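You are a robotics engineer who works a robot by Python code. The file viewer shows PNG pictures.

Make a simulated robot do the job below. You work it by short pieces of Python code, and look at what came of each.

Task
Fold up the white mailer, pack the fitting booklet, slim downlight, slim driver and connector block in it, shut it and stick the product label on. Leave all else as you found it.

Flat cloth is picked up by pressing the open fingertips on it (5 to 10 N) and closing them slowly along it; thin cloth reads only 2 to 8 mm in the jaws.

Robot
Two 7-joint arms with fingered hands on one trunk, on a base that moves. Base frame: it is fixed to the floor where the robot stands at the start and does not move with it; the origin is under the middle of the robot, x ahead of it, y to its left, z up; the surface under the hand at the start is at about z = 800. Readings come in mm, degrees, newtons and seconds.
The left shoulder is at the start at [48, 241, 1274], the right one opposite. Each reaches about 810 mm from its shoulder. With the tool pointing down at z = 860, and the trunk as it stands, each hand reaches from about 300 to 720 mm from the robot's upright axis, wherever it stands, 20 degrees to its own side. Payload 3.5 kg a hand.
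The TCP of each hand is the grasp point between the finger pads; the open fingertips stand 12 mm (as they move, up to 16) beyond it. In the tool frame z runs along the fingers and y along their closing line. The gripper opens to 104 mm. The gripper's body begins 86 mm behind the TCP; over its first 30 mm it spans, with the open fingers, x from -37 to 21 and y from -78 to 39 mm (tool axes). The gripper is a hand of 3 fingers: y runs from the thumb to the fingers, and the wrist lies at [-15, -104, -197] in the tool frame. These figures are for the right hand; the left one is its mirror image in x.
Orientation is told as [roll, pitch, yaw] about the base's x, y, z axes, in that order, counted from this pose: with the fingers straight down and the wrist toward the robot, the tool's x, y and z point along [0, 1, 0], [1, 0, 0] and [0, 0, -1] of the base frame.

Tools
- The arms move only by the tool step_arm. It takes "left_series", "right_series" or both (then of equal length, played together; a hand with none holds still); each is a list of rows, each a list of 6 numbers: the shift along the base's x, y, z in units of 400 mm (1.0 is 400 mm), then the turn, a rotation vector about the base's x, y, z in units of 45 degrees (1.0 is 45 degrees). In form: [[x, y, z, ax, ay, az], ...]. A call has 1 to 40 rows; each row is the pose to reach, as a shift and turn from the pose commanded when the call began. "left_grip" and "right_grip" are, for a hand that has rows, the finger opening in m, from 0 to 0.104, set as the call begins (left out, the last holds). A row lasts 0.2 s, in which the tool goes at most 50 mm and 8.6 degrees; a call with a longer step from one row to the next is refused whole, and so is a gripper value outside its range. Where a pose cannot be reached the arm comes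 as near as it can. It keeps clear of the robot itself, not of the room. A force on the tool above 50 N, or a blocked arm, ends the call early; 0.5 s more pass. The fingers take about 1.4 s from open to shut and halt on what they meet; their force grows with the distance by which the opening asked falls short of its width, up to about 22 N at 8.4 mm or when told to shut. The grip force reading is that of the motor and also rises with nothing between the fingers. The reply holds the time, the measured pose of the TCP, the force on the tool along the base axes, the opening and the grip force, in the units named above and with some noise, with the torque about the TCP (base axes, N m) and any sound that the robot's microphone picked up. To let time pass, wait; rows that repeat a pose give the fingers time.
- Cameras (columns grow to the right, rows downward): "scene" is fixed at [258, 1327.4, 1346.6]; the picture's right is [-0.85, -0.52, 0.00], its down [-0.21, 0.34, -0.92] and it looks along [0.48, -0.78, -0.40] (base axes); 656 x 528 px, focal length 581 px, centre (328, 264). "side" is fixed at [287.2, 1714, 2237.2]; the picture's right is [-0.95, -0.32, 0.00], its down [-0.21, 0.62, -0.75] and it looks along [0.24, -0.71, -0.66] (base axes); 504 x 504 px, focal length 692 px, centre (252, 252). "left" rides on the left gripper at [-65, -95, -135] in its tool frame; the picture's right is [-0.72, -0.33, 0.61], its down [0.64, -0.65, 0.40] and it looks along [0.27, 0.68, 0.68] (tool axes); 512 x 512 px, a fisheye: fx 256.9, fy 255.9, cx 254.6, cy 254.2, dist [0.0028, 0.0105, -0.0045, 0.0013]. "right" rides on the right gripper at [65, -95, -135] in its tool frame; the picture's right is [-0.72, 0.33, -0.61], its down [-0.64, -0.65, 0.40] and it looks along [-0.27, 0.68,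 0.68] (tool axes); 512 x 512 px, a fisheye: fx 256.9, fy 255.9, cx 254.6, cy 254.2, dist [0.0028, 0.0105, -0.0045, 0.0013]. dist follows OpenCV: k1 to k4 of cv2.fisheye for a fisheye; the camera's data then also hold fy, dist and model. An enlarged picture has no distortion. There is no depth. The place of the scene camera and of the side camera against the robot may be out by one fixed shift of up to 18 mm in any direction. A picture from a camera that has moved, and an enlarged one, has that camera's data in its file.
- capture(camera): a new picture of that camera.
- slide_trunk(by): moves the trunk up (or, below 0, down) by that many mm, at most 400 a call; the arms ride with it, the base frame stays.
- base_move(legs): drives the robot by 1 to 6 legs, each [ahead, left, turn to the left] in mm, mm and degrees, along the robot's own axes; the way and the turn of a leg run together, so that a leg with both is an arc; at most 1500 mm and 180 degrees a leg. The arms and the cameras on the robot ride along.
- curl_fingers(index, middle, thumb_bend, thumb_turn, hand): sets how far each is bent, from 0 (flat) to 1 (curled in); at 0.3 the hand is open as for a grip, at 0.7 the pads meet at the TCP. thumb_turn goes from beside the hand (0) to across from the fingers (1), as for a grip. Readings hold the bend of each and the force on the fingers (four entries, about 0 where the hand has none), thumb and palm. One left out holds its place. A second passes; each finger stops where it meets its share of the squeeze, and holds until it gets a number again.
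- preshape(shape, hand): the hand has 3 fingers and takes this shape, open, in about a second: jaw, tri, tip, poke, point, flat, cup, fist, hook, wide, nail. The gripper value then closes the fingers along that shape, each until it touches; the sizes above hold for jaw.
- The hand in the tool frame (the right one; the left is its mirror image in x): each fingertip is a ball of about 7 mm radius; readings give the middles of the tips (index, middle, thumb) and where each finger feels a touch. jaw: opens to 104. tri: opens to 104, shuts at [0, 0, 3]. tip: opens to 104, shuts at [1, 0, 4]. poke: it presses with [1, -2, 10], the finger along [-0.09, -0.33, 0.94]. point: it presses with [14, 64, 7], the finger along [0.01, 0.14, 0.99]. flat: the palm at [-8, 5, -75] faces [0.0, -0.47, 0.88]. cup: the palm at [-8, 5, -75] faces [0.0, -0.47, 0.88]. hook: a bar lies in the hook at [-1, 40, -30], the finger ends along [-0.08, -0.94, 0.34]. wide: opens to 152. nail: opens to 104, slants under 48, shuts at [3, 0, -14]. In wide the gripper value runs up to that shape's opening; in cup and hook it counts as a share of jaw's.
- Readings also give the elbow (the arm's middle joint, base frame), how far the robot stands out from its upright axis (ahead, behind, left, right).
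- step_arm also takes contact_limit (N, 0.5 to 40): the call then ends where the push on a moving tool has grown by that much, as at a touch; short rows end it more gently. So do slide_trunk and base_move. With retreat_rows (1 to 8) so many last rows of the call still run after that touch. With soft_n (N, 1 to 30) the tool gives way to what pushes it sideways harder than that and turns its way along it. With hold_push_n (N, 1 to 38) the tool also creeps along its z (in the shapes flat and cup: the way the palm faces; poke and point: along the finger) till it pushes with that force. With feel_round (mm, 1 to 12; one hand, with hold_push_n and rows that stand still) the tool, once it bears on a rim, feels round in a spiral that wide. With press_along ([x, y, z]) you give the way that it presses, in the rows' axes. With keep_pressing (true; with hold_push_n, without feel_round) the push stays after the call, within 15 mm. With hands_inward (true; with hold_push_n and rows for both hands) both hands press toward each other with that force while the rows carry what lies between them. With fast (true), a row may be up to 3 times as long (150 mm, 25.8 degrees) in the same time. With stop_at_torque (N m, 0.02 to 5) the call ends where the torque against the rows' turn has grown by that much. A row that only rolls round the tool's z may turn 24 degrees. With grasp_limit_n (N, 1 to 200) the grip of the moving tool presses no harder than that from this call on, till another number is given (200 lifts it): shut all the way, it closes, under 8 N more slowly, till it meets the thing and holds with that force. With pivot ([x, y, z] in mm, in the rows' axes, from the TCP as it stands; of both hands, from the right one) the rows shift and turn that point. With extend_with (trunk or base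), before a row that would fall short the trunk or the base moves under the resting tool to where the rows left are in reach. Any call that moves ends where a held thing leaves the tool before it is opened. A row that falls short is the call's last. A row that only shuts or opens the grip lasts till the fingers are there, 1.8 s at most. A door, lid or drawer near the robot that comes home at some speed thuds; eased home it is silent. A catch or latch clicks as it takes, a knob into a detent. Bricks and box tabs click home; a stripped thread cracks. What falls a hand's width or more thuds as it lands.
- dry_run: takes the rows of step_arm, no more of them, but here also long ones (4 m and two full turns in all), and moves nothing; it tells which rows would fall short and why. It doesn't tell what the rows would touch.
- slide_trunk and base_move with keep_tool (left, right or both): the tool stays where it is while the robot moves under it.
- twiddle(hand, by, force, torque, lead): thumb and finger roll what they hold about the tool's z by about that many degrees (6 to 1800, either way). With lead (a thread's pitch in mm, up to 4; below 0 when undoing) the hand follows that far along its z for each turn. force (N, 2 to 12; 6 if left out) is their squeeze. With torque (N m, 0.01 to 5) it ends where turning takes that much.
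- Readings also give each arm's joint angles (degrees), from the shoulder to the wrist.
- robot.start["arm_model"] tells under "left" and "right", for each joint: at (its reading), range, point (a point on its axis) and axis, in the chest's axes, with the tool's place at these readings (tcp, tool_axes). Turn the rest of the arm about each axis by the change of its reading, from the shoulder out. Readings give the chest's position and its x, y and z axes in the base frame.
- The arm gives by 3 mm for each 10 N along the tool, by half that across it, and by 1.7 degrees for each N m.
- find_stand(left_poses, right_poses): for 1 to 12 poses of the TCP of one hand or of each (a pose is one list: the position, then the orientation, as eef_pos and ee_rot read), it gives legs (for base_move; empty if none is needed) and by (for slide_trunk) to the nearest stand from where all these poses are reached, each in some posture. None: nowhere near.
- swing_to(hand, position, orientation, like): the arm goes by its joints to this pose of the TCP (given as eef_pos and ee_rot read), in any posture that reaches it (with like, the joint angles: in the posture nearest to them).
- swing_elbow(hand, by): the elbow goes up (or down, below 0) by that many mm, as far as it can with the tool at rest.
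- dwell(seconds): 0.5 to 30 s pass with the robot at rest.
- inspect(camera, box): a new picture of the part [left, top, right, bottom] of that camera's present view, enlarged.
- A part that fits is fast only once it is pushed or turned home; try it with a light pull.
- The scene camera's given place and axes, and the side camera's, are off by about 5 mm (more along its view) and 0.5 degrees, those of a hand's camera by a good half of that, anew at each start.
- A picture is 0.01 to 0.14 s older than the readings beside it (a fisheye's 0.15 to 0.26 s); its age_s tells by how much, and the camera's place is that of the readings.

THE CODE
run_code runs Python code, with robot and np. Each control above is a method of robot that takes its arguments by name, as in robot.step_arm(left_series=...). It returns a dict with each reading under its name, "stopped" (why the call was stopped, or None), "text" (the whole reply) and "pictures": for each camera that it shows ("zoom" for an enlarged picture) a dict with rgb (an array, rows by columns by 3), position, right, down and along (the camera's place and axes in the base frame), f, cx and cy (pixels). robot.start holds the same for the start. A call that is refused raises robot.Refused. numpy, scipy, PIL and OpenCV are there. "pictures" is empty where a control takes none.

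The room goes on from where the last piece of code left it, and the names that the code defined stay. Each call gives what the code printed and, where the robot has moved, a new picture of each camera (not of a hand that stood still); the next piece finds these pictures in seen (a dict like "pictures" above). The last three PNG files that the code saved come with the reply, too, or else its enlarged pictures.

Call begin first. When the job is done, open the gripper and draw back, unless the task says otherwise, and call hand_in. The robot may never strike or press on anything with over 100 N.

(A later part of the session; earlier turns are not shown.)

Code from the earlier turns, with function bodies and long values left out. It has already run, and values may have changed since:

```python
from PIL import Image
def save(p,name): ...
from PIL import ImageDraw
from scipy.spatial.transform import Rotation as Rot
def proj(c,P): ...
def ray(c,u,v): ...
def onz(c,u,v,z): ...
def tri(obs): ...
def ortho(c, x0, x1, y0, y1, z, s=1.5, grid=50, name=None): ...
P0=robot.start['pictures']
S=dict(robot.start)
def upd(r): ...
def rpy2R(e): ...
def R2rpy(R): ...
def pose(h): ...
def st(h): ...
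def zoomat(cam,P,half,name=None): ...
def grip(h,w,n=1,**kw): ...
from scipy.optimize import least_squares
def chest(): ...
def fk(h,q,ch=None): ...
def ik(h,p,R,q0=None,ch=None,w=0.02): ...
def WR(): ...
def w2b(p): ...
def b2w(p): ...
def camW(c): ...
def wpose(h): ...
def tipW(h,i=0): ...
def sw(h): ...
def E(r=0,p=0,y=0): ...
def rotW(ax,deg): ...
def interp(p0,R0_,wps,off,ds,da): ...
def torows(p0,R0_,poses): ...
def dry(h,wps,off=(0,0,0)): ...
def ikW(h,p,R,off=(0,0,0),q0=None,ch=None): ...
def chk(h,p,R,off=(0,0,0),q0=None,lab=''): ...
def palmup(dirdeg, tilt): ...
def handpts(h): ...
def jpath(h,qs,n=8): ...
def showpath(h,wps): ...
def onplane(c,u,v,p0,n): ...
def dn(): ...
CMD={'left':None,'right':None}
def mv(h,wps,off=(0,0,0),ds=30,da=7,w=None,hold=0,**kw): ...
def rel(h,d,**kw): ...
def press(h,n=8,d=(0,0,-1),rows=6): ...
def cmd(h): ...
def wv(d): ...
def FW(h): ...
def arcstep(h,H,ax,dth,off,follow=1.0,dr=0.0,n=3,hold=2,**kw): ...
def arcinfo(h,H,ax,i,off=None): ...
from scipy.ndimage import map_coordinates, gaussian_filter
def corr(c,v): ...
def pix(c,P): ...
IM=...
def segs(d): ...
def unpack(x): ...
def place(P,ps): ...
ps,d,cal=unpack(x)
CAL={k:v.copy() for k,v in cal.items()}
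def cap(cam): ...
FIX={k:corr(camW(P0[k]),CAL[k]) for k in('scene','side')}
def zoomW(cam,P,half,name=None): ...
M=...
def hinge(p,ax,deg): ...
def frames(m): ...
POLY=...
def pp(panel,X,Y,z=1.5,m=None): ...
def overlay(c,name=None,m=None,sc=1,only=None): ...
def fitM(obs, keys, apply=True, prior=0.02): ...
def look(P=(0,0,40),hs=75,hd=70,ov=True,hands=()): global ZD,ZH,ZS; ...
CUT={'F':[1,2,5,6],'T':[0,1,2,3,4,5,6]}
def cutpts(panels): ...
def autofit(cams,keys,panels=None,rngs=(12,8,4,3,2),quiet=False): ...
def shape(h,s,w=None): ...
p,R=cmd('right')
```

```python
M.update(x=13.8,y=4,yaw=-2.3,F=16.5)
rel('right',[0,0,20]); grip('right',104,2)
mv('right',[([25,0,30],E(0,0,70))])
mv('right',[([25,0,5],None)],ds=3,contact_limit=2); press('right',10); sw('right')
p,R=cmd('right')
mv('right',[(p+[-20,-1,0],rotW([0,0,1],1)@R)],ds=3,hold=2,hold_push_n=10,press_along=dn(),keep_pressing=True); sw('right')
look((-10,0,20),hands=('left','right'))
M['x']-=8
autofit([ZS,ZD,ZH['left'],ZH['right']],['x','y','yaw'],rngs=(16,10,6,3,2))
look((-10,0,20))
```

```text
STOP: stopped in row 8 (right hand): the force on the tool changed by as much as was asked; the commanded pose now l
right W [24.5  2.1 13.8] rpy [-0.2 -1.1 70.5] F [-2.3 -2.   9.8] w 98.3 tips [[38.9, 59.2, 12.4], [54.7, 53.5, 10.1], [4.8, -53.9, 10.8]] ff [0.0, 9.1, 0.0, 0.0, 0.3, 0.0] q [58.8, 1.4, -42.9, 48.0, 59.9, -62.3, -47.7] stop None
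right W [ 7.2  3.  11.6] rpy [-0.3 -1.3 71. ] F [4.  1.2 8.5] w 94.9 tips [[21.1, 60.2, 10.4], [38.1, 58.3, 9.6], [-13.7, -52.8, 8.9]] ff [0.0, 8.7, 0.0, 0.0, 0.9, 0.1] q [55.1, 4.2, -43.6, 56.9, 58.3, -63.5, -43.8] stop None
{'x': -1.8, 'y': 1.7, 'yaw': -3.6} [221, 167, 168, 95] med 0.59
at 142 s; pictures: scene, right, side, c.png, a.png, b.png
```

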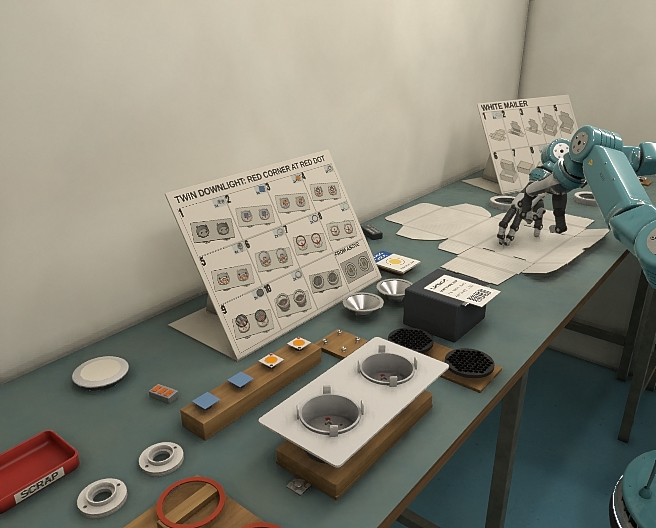

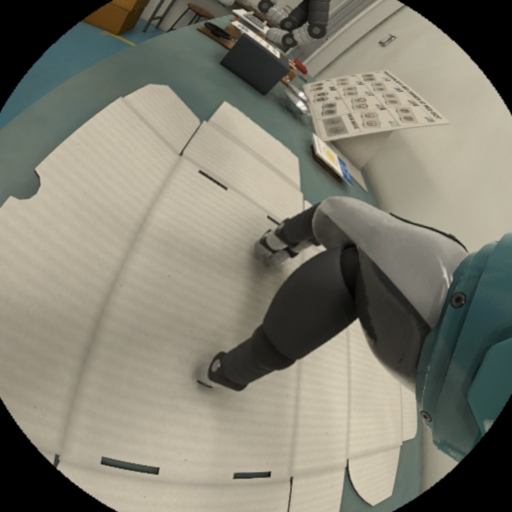

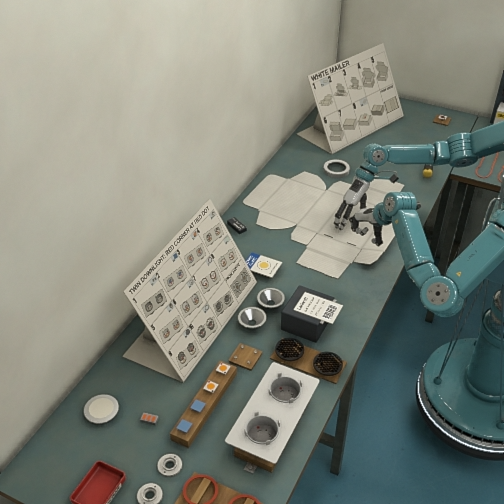

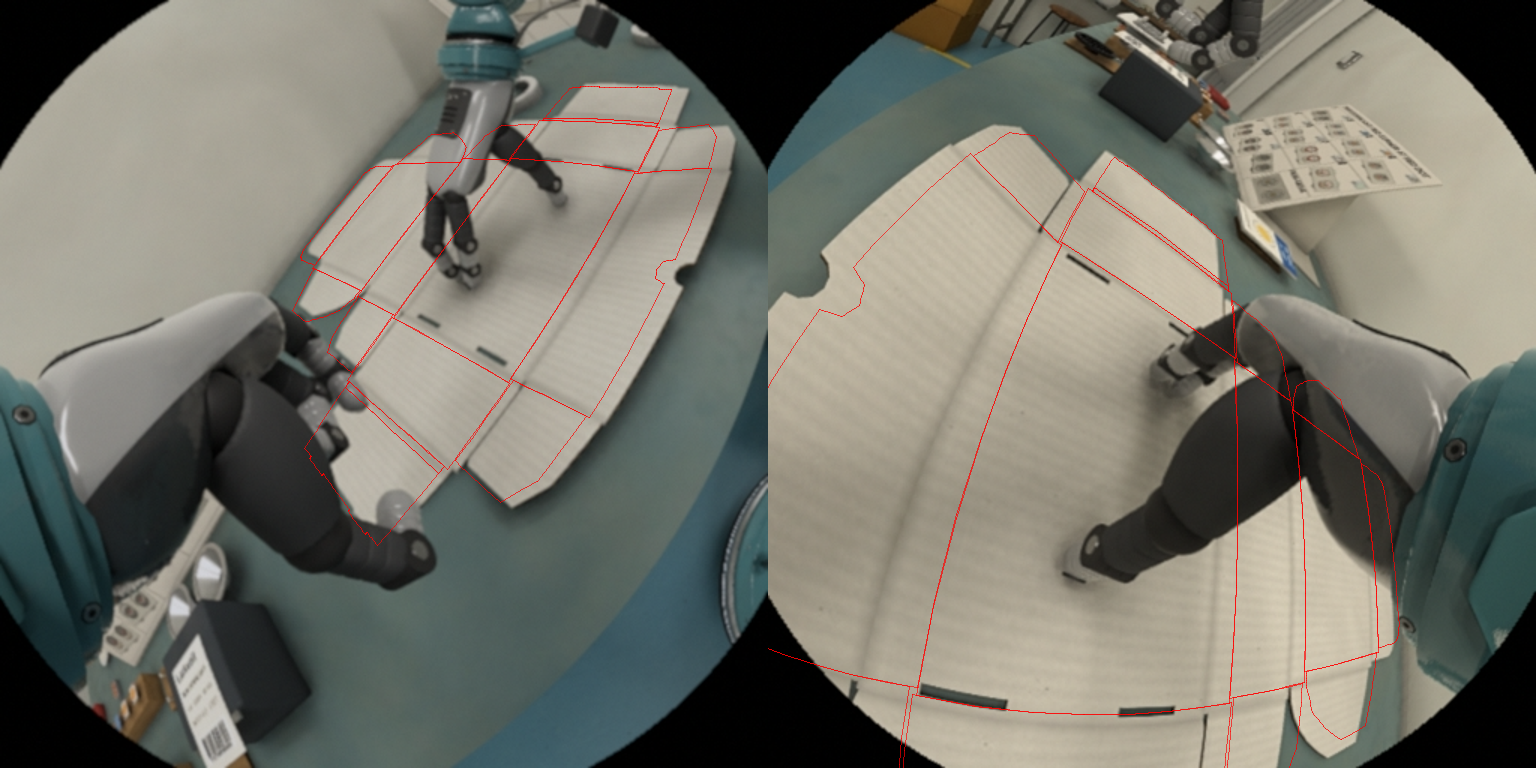

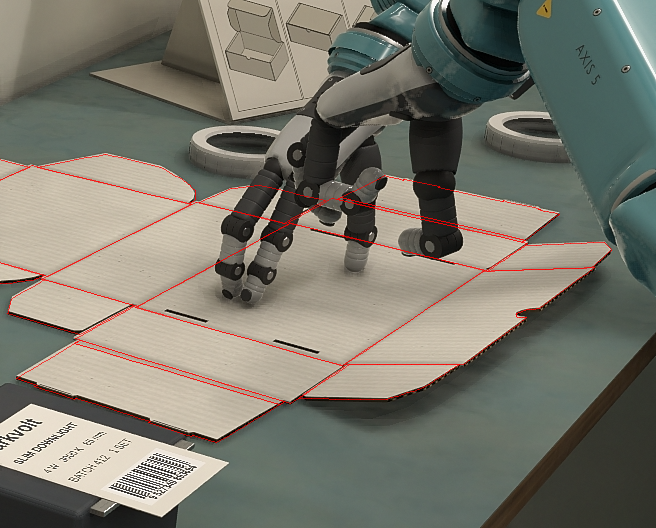

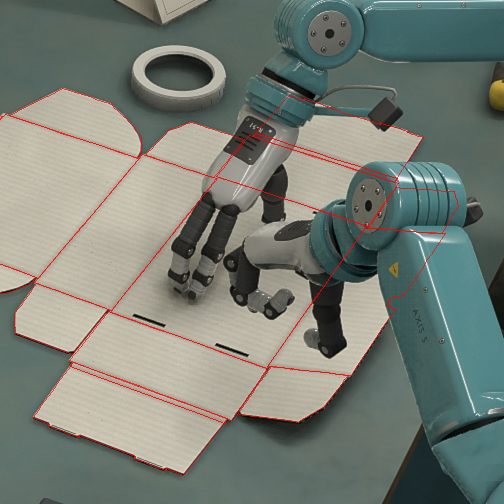

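```python
p,R=cmd('right')
mv('right',[(p,E(0,-2.4,71))],hold=4,hold_push_n=12,press_along=dn(),keep_pressing=True); sw('right')
p,R=cmd('right')
mv('right',[(p+[-45,-2,0],rotW([0,0,1],4)@R)],ds=3,hold=2,hold_push_n=12,press_along=dn(),keep_pressing=True); sw('right')
M['x']-=44; M['y']-=2; M['yaw']+=3
def fit(keys,P=None,hands=('left','right'),panels=None,rngs=(12,8,4,3,2),hs=80,hd=75,show=True):
    P=(M['x'],M['y'],40) if P is None else P
    global ZS,ZD,ZH
    ZS=zoomW('scene',P,hs); ZD=zoomW('side',P,hd); ZH={h:cap(h) for h in hands}
    if keys: autofit([ZS,ZD]+list(ZH.values()),keys,panels,rngs)
    overlay(ZS,'a.png'); overlay(ZD,'b.png')
    if show and hands: save(np.hstack([np.array(overlay(ZH[h],sc=1.25)) for h in hands]),'c.png')
fit(['x','y','yaw'],rngs=(20,12,6,3,2),show=False)
```

```text
right W [ 6.3  2.8 12.6] rpy [ 0.1 -1.4 71.4] F [ 1.7  3.5 12.3] w 92.7 tips [[19.8, 60.2, 11.5], [34.9, 53.7, 9.7], [-12.3, -48.8, 9.6]] ff [0.0, 4.2, 0.0, 0.0, 8.1, 0.1] q [55.2, 4.1, -43.4, 56.5, 58.9, -63.9, -44.3] stop None
right W [-36.5  -1.1  13.8] rpy [-0.  -1.5 74.9] F [ 2.8 -0.8 12.6] w 92.9 tips [[-26.5, 57.0, 12.8], [-10.5, 53.6, 11.6], [-52.3, -54.5, 11.2]] ff [0.0, 6.7, 0.1, 0.0, 5.6, 0.0] q [49.0, 9.3, -44.6, 71.7, 57.8, -67.4, -40.1] stop None
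{'x': -7.0, 'y': 1.4, 'yaw': -3.8} [210, 181, 135, 53] med 0.5
at 151 s; pictures: scene, right, side, a.png, b.png
```

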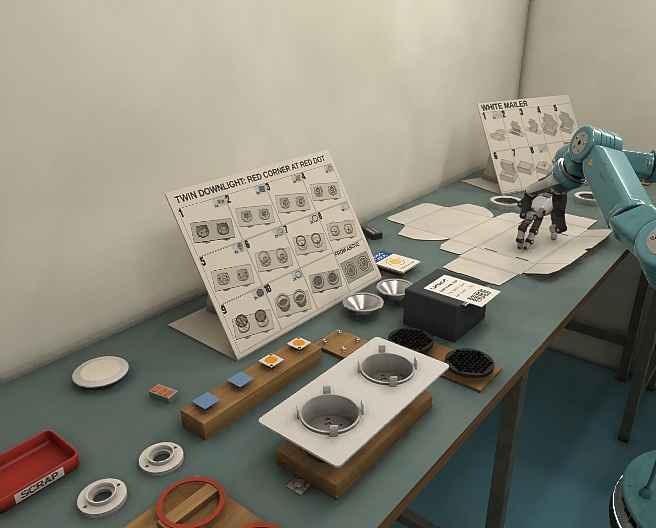

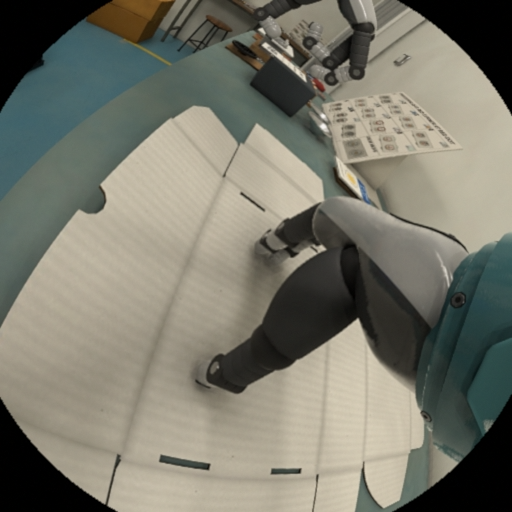

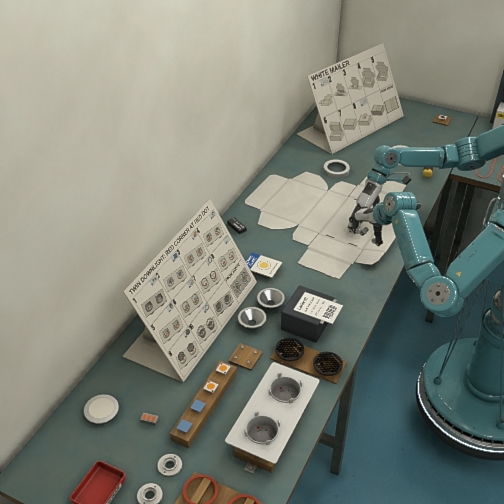

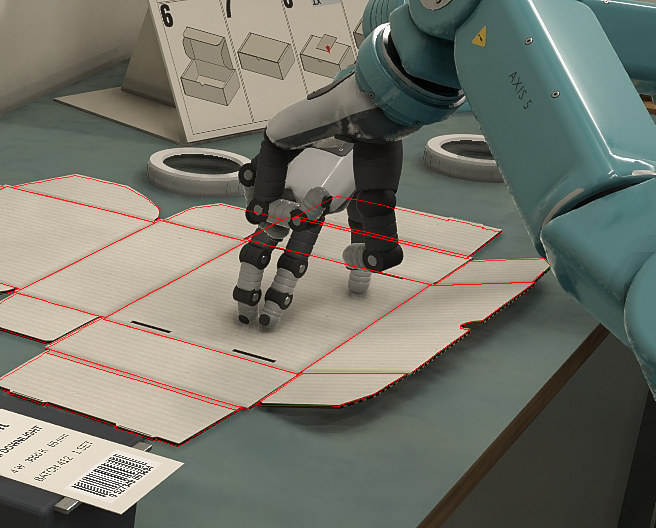

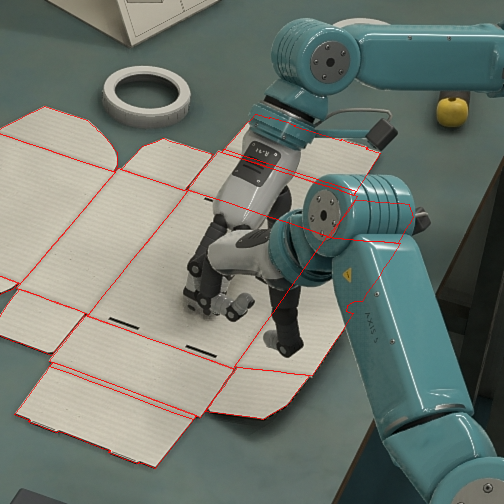

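```python
rel('right',[0,0,25]); shape('right','wide'); print(S['right_fingertips'],S['right_grip_width'])
grip('right',138,3); print(S['right_fingertips'],S['right_grip_width'])
mv('right',[([5,0,25],E(0,0,75))])
mv('right',[([5,0,-12],None)],ds=3,contact_limit=2); sw('right'); press('right',10); sw('right')
zoomW('scene',[0,0,30],45,'a.png'); zoomW('left',[5,0,30],80,'b.png')
```

```text
[[6.0, 81.2, -13.1], [-11.4, 79.9, -10.9], [-1.0, -83.1, -13.2]] 147.9
[[5.6, 75.6, -7.8], [-11.1, 76.0, -6.9], [-0.3, -75.8, -7.6]] 136.8
STOP: stopped in row 11 (right hand): the force on the tool changed by as much as was asked; the commanded pose now 
right W [2.8 1.2 2.1] rpy [-0.2 -0.4 75. ] F [ 0.4 -0.3  0.7] w 137.5 tips [[16.7, 76.4, 10.0], [33.2, 73.1, 11.1], [-18.0, -73.6, 10.4]] ff [0.1, 0.8, 0.0, 0.0, 0.3, 0.0] q [55.8, 3.1, -43.6, 53.0, 60.3, -64.7, -49.8] stop stopped in row 11 (right hand): the force on the tool changed by as much as was asked; the commanded pose now lies on the row's line, as far along as the tool got
right W [3.9 1.3 2.3] rpy [-0.4 -1.2 74.9] F [-2.9 -2.1 11.6] w 137.0 tips [[17.9, 76.4, 11.3], [33.4, 71.8, 10.8], [-17.1, -73.5, 9.5]] ff [0.1, 7.9, 0.0, 0.0, 3.4, 0.1] q [55.5, 3.1, -43.2, 52.8, 60.7, -64.0, -50.7] stop None
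at 161 s; pictures: scene, right, side, a.png, b.png
```

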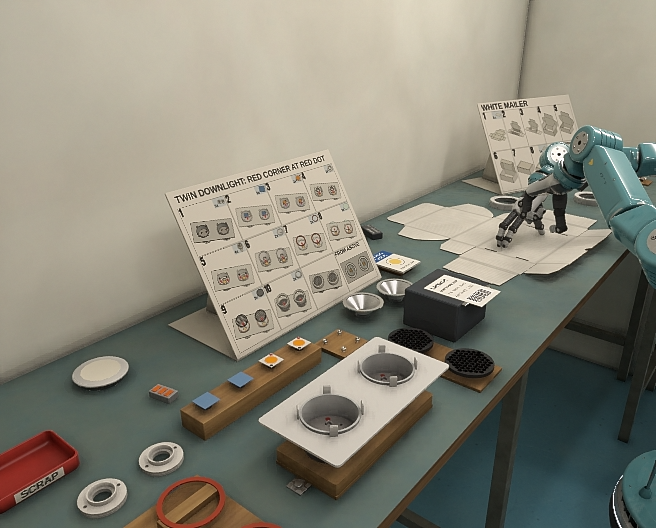

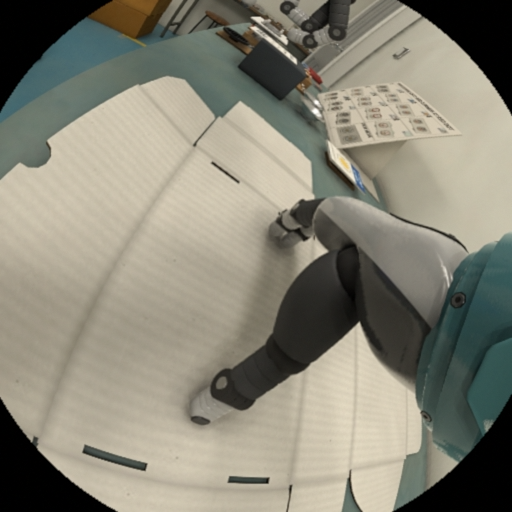

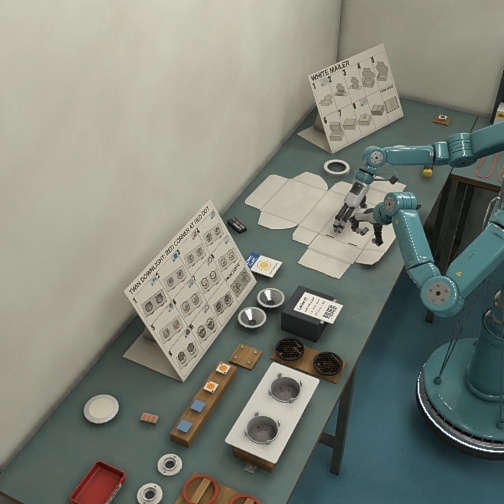

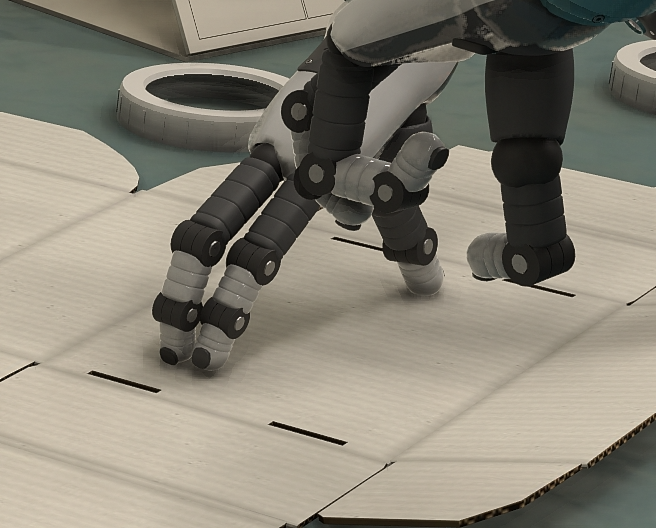

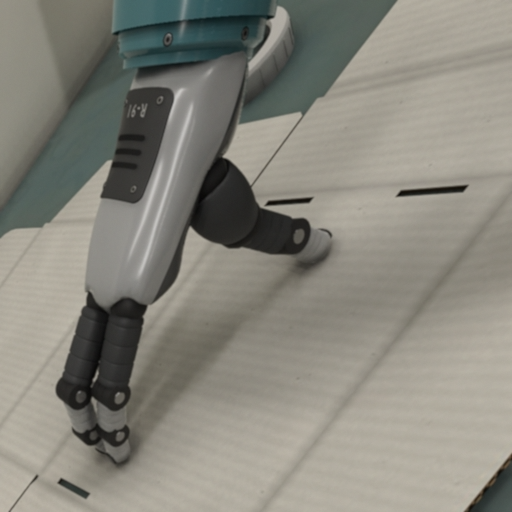

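```python
p,R=cmd('right')
mv('right',[(p+[-45,-1,0],rotW([0,0,1],4)@R)],ds=3,hold=2,hold_push_n=10,press_along=dn(),keep_pressing=True); sw('right')
M['x']-=35; M['yaw']+=3
fit(['x','y','yaw'],rngs=(20,12,6,3,2),show=False)
```

```text
right W [-38.9   1.5   0.9] rpy [-0.5 -0.5 78.9] F [ 3.6 -0.6  9. ] w 137.6 tips [[-30.4, 75.7, 9.7], [-10.9, 74.8, 9.5], [-52.6, -73.9, 8.2]] ff [0.2, 5.0, 0.0, 0.0, 4.0, 0.1] q [49.5, 7.9, -45.0, 68.1, 58.9, -67.8, -45.7] stop None
{'x': -13.4, 'y': 1.7, 'yaw': -4.2} [182, 181, 152, 52] med 0.43
at 165 s; pictures: scene, right, side, a.png, b.png
```

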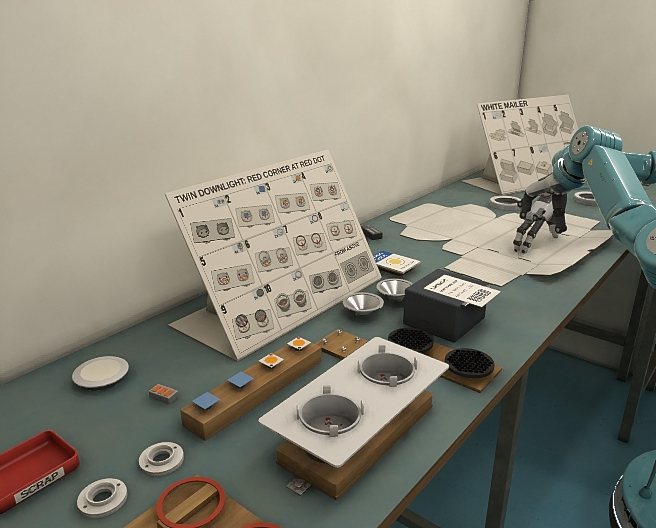

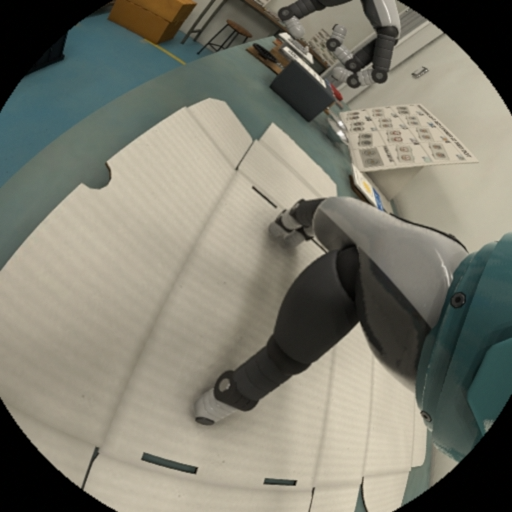

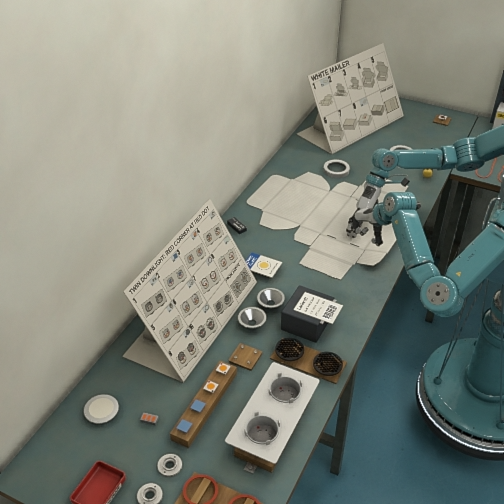

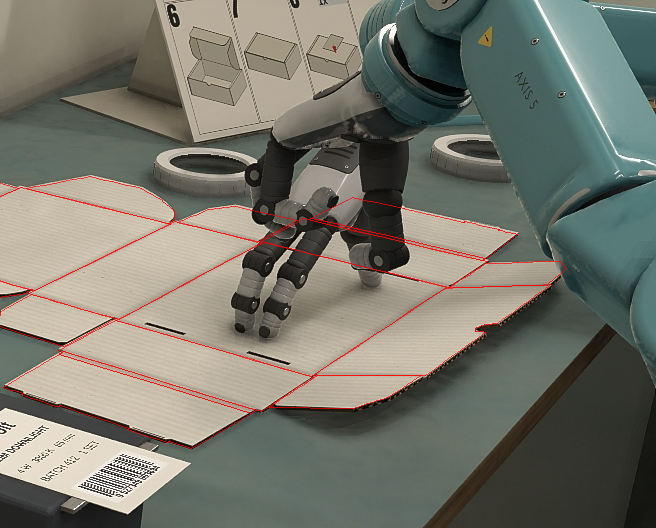

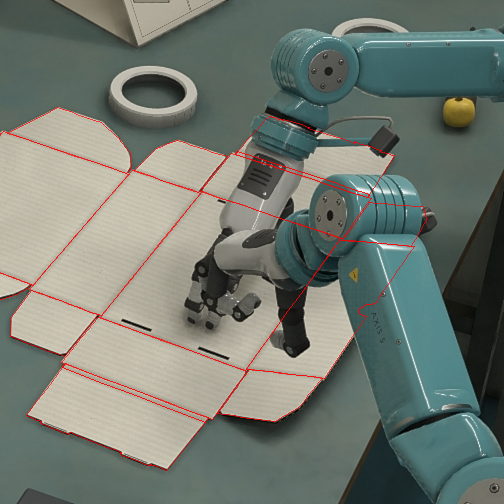

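```python
def mv2(wl,wr,offl=(0,0,0),offr=(0,0,0),ds=30,da=7,hold=0,**kw):
    (pl,Rl),(pr,Rr)=cmd('left'),cmd('right'); A=[];B=[]; a=(pl,Rl); b=(pr,Rr)
    for x,y in zip(wl,wr):
        n=max(len(interp(*a,[x],offl,ds,da)),len(interp(*b,[y],offr,ds,da)))
        def seg(s,w,off):
            off=np.asarray(off,float); t0=s[0]+s[1]@off; t1=np.asarray(w[0],float) if w[0] is not None else t0; R1=w[1] if w[1] is not None else s[1]
            rv=Rot.from_matrix(R1@s[1].T).as_rotvec(); o=[]
            for i in range(1,n+1):
                Ri=Rot.from_rotvec(rv*i/n).as_matrix()@s[1]; o.append((t0+(t1-t0)*i/n-Ri@off,Ri))
            return o
        A+=seg(a,x,offl); B+=seg(b,y,offr); a=A[-1]; b=B[-1]
    A+=[A[-1]]*hold; B+=[B[-1]]*hold
    while A:
        n=min(40,len(A))
        r=upd(robot.step_arm(left_series=torows(pl,Rl,A[:n]),right_series=torows(pr,Rr,B[:n]),**kw))
        for l in r['text'].split('\n'):
            if any(k in l.lower() for k in('sound','heard','short','click','thud','micro')): print('  >>',l)
        if r['stopped'] or 'short by' in r['text']:
            if r['stopped']: print('STOP:',r['stopped'][:110])
            CMD['left']=CMD['right']=None; return r
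        (pl,Rl),(pr,Rr)=A[n-1],B[n-1]; A=A[n:]; B=B[n:]
    CMD['left']=(pl,Rl); CMD['right']=(pr,Rr); return r
PK={'left':np.array([-2.1,0.7,3.2]),'right':np.array([1.4,1.3,3.2])}
rel('right',[0,0,50]); shape('right','poke'); shape('left','poke')
a=pp('bL',86,238); b=pp('bR',86,-238); print(a,b)
Rp=E(0,-10,0)
mv2([([a[0],a[1],50],Rp)],[([b[0],b[1],50],Rp)],PK['left'],PK['right'])
for h,t in(('left',a),('right',b)):
    mv(h,[([t[0],t[1],18],None)],off=PK[h])
    mv(h,[([t[0],t[1],3],None)],off=PK[h],ds=2,contact_limit=1.5); sw(h)
fit([],show=True)
```

```text
[ 89.66424845 232.80175073   1.5       ] [  55.10897972 -241.94232075    1.5       ]
STOP: stopped in row 8 (left hand): the force on the tool changed by as much as was asked; the commanded pose now li
left W [ 88.8 234.6   9.5] rpy [-0.  -9.9 -0.2] F [ 0.9  0.  -0.7] w 0.0 tips [[87.2, 231.9, 6.4], [76.6, 244.2, 55.1], [78.8, 227.8, 49.3]] ff [0.1, 0.1, 0.0, 0.0, 0.0, 0.1] q [42.8, 22.0, -33.0, 73.3, 15.0, -52.1, 27.9] stop stopped in row 8 (left hand): the force on the tool changed by as much as was asked; the commanded pose now lies on the row's line, as far along as the tool got
STOP: stopped in row 8 (right hand): the force on the tool changed by as much as was asked; the commanded pose now l
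right W [  53.9 -245.8   10.1] rpy [ -0.1 -10.    0.5] F [-0.3  0.4  1. ] w 0.0 tips [[55.1, -243.2, 7.3], [42.5, -254.2, 56.1], [44.0, -239.9, 50.3]] ff [0.2, 0.1, 0.0, 0.0, 0.0, 0.0] q [32.2, 20.6, -21.3, 85.1, 11.5, -57.2, 21.3] stop stopped in row 8 (right hand): the force on the tool changed by as much as was asked; the commanded pose now lies on the row's line, as far along as the tool got
at 179 s; pictures: scene, right, left, side, a.png, b.png, c.png
```

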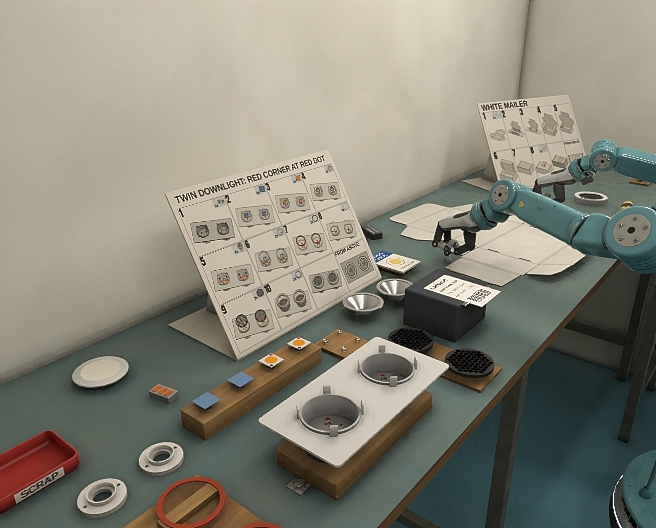

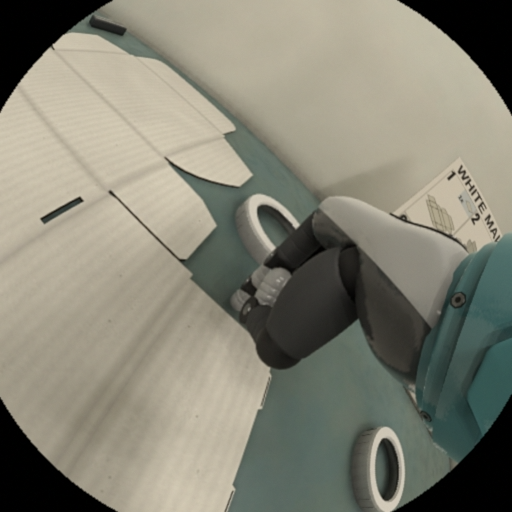

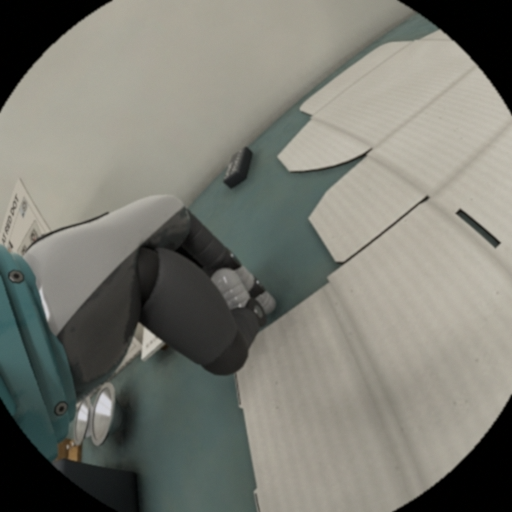

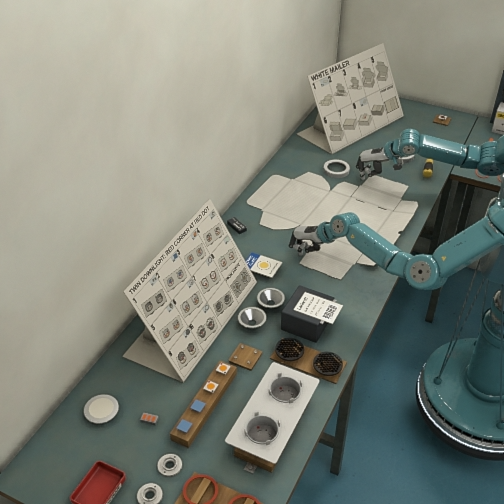

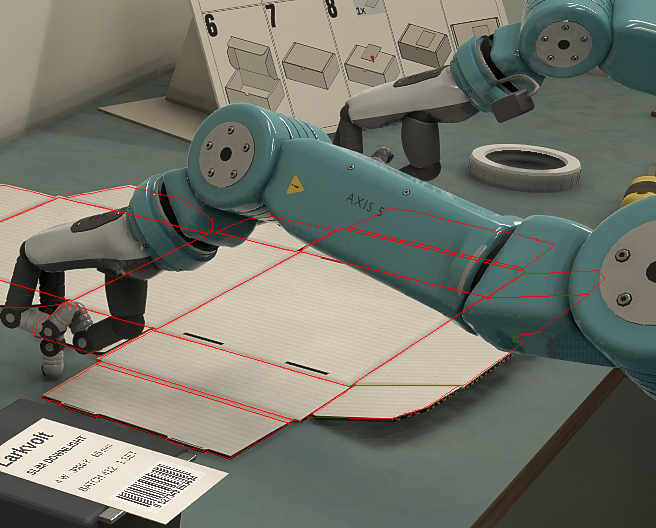

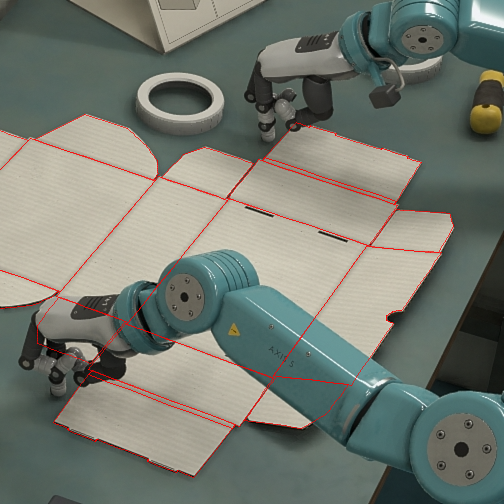

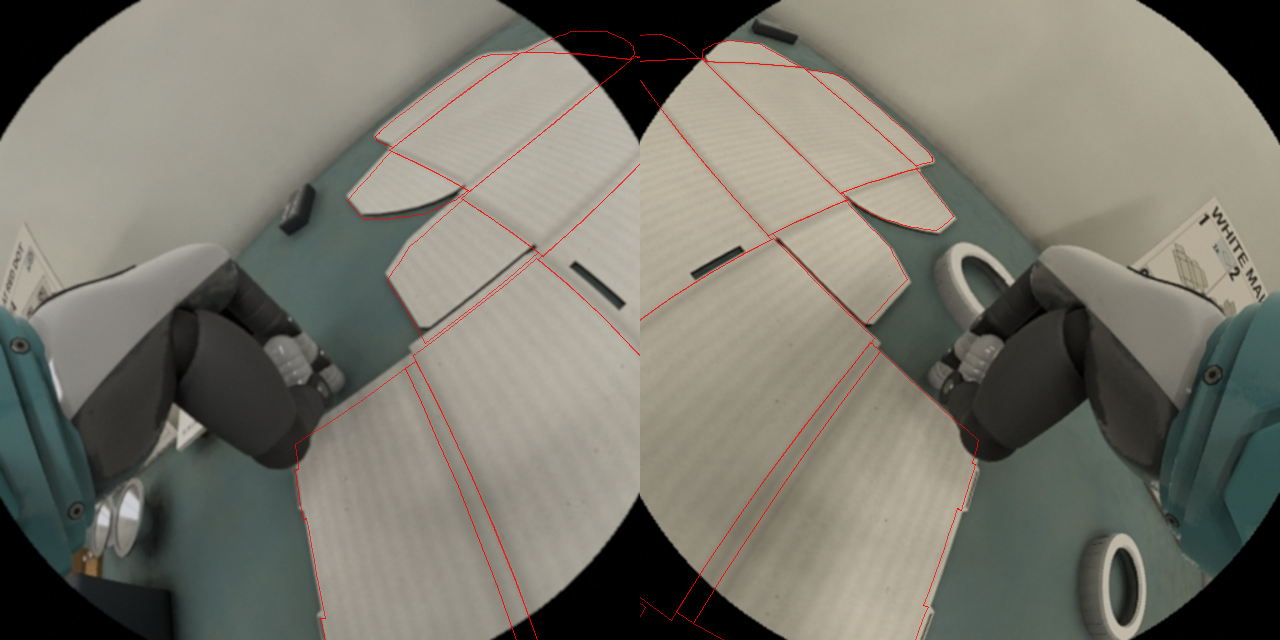

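```python
def uncorr(c):
    v=CAL[c['cam']]; d=dict(c); A=np.stack([c['right'],c['down'],c['along']],1)@Rot.from_rotvec(np.radians(v[3:])).as_matrix().T
    d['position']=c['position']-A@v[:3]; d['right'],d['down'],d['along']=A.T; return d
SETS=[(dict(M,x=-0.3,y=2.1,yaw=0.1,F=0),[dict(c,cam=k) for k,c in IM])]
SETS.append((dict(M),[uncorr(c) for c in [ZS,ZD,ZH['left'],ZH['right']]]))
zl=cmd('left')[0][2]+0.8; zr=cmd('right')[0][2]+0.8
mv2([([47,237,zl],None),([13,238,zl],None)],[([47,-240,zr],None),([13,-239,zr],None)],ds=4,hold=2); sw('left'); sw('right')
mv2([([22,238,zl],None),([22,238,70],None)],[([22,-239,zr],None),([22,-239,70],None)])
M.update(x=-64,yaw=0,y=0)
fit(['x','y','yaw'],rngs=(16,10,6,3,2))
SETS.append((dict(M),[uncorr(c) for c in [ZS,ZD,ZH['left'],ZH['right']]]))
```

```text
left W [ 13.8 238.2  13.5] rpy [ 0.1 -9.9 -0.2] F [ 0.6 -0.7  0.6] w 0.0 tips [[14.0, 236.0, 10.4], [1.5, 247.8, 59.1], [3.8, 231.4, 53.3]] ff [0.6, 0.1, 0.0, 0.0, 0.0, 0.0] q [29.2, 29.2, -30.2, 95.7, 11.6, -59.5, 33.8] stop None
right W [  11.5 -236.5   11.6] rpy [ -0.1 -10.    0.5] F [ 0.9 -0.2  1.9] w 0.0 tips [[12.6, -234.2, 8.5], [0.1, -244.9, 57.6], [1.5, -230.6, 51.8]] ff [2.6, 0.1, 0.1, 0.0, 0.1, 0.0] q [24.7, 22.2, -20.3, 96.5, 9.1, -61.1, 24.2] stop None
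{'x': -58.0, 'y': -4.5, 'yaw': 0.9} [152, 211, 111, 141] med 0.57
at 185 s; pictures: scene, right, left, side, a.png, b.png, c.png
```

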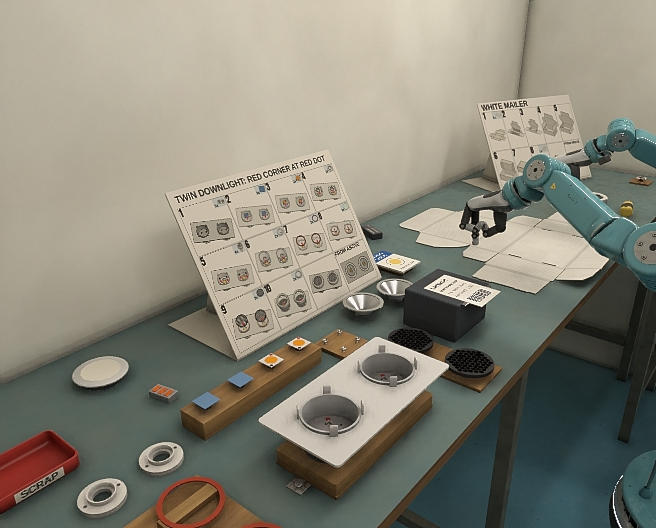

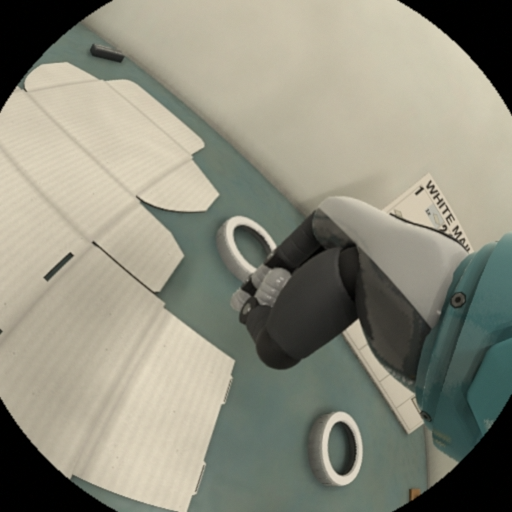

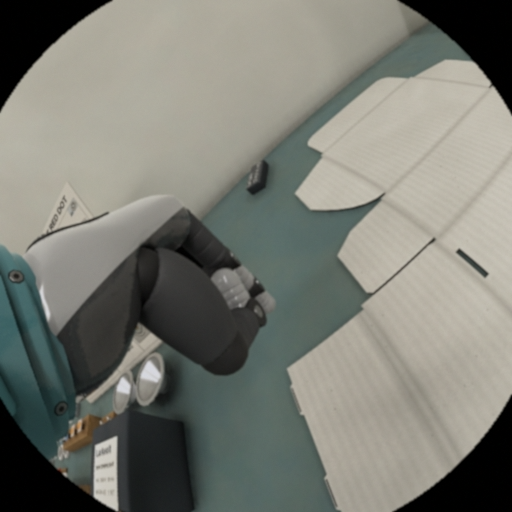

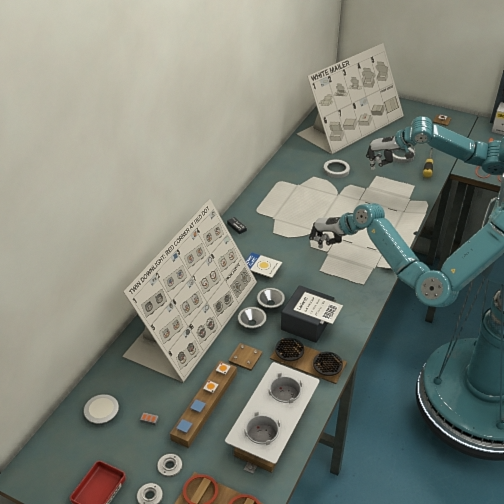

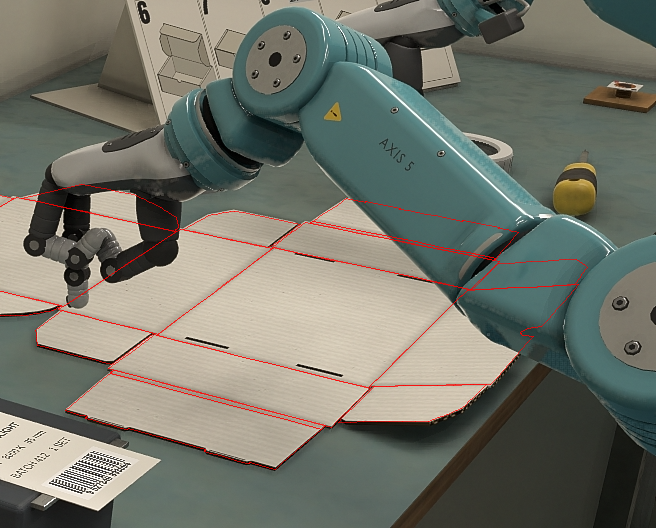

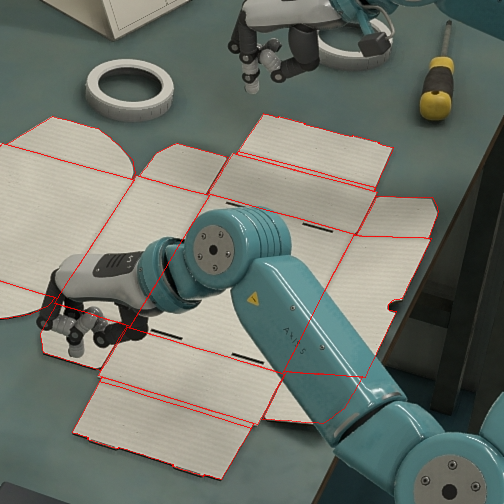

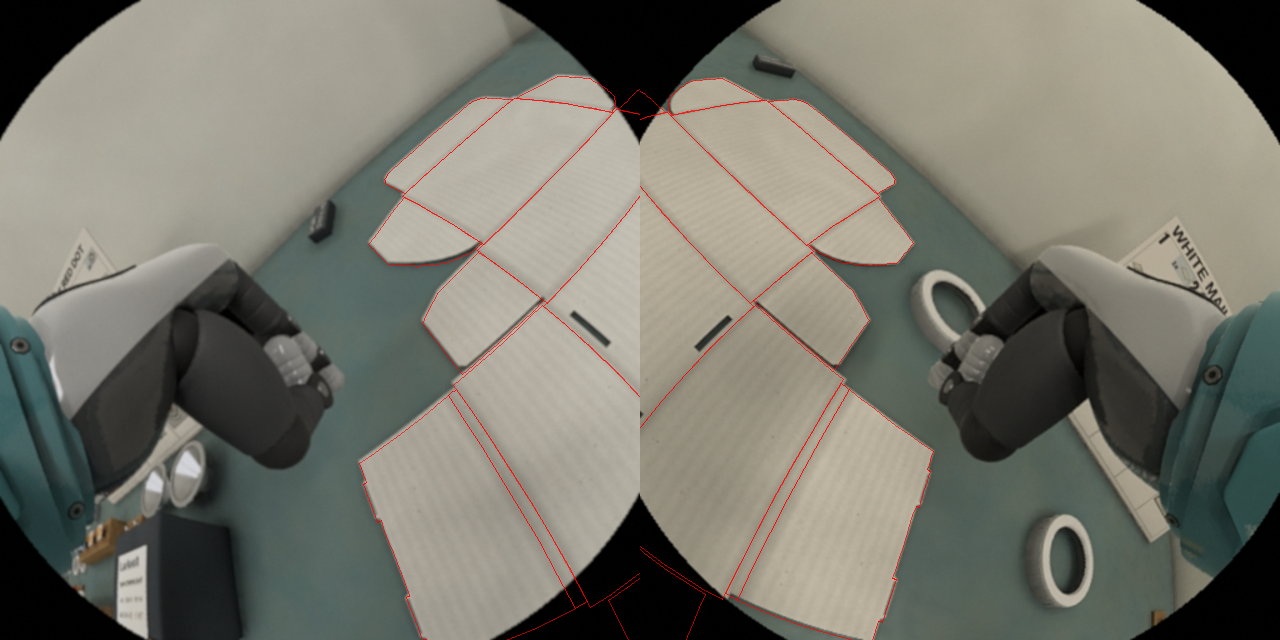

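```python
def recal(SETS,iters=(4,2.5,1.5)):
    global CAL
    cp=cutpts(list(CUT)); ms=[dict(m) for m,_ in SETS]; cal={k:v.copy() for k,v in CAL.items()}; ks=list(cal)
    def pts(m,dn=0,dt=0):
        f=frames(m); return np.array([(f[k]@[*(p+dn*n+dt*t),3,1])[:3] for k,p,n,t in cp])
    for rmm in iters:
        O=[]
        for m,(_,cams) in zip(ms,SETS):
            P=pts(m); Pn=pts(m,dn=1); Pt=pts(m,dt=1); oo=[]
            for c0 in cams:
                c=corr(c0,cal[c0['cam']]); g=gaussian_filter(c['rgb'][...,0].astype(float),0.6); uv=pix(c,P); n=pix(c,Pn)-uv; T=pix(c,Pt)-uv; T/=np.linalg.norm(T,axis=1)[:,None]+1e-9
                nn=np.stack([T[:,1],-T[:,0]],1); nn*=np.sign((nn*n).sum(1))[:,None]; ppm=c['f']/np.linalg.norm(P-c['position'],axis=1); o=[]
                for i in range(len(P)):
                    if not(5<uv[i,0]<g.shape[1]-5 and 5<uv[i,1]<g.shape[0]-5): continue
                    w=max(1.5,rmm*ppm[i]); s=np.arange(-w,w,0.2)
                    f=lambda t:map_coordinates(g,(uv[i][::-1][:,None]+nn[i][::-1][:,None]*t),order=1,mode='nearest')
                    gr=f(s-.7)-f(s+.7); j=gr.argmax(); a,b=f(np.array([s[j]-2.5,s[j]+5]))
                    if gr[j]>20 and 0<j<len(s)-1 and a>130 and 50<b<125: o.append((i,*(uv[i]+nn[i]*s[j]),*nn[i],ppm[i]))
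                oo.append(np.array(o).reshape(-1,6))
            O.append(oo)
        x0=np.r_[np.concatenate([cal[k] for k in ks]),np.concatenate([[m['x'],m['y'],m['yaw']] for m in ms]),0.]
        def res(x):
            r=[]
            for j,(m,(_,cams),oo) in enumerate(zip(ms,SETS,O)):
                P=pts(dict(m,x=x[24+3*j],y=x[25+3*j],yaw=x[26+3*j]))+[0,0,x[-1]]
                for c0,o in zip(cams,oo):
                    i=ks.index(c0['cam']); c=corr(c0,x[6*i:6*i+6])
                    r.append(((pix(c,P[o[:,0].astype(int)])-o[:,1:3])*o[:,3:5]).sum(1)/np.maximum(0.5,o[:,5]*0.6))
            for i,k in enumerate(ks): r+= [x[6*i:6*i+6]/(np.array([3,3,3,.3,.3,.3]) if k in('left','right') else np.array([11,11,12,.5,.5,.5]))]*12
            r+=[x[-1:]/1.5]*12
            return np.concatenate(r)
        s=least_squares(res,x0,loss='soft_l1',max_nfev=12); x=s.x
        for i,k in enumerate(ks): cal[k]=x[6*i:6*i+6]
        for j,m in enumerate(ms): m.update(x=x[24+3*j],y=x[25+3*j],yaw=x[26+3*j])
        print(np.median(abs(s.fun)).round(2),x[24:].round(1))
    print({k:v.round(2).tolist() for k,v in cal.items()}); return cal,ms
cal2,ms2=recal(SETS)
mv2([([-60,200,150],None)],[([-60,-200,150],None)])
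r=upd(robot.base_move(legs=[[100,0,0]])); print(r['stopped'],r['robot x, y, heading'])
r=upd(robot.slide_trunk(by=-50)); CMD={'left':None,'right':None}; print(b2w(S['chest position'])); sw('left'); sw('right')
```

```text
0.44 [ -0.7   2.    0.2 -14.1   0.   -4.2 -58.1  -5.    1.    0.8]
0.45 [ -1.3   0.5   0.1 -14.8  -1.3  -4.3 -58.7  -6.3   0.9   1.3]
0.42 [ -1.7   0.7   0.1 -15.3  -0.8  -4.4 -59.1  -5.8   0.8   0.7]
{'left': [1.53, -0.09, 5.46, 0.01, 0.04, 0.2], 'right': [0.75, 0.33, -2.53, -0.05, 0.16, -0.15], 'scene': [-3.97, 7.8, 1.68, -0.0, -0.33, 0.17], 'side': [-10.96, -0.27, 6.86, 0.05, 0.16, -0.24]}
None [98.1, -21.6, -7.1]
[-4.01844258e+02  4.92202417e-02  3.56800000e+02]
left W [ 37.8 198.8  99.4] rpy [ 0.  -9.9 -0.3] F [-0.2  0.5 -0.3] w 0.0 tips [[37.9, 196.6, 96.3], [25.5, 208.5, 145.0], [27.7, 192.1, 139.2]] ff [0.1, 0.0, 0.1, 0.0, 0.0, 0.1] q [29.4, 24.0, -21.2, 130.7, 10.1, -95.9, 31.0] stop None
right W [  37.6 -196.4  101.1] rpy [ -0.1 -10.    0.5] F [-0.9 -0.6 -0.3] w 0.0 tips [[39.5, -194.1, 98.3], [26.2, -204.8, 147.1], [27.6, -190.5, 141.3]] ff [0.1, 0.0, 0.0, 0.1, 0.0, 0.1] q [27.1, 18.0, -16.6, 131.0, 6.8, -97.1, 24.1] stop None
at 189 s; pictures: scene, right, left, side
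```

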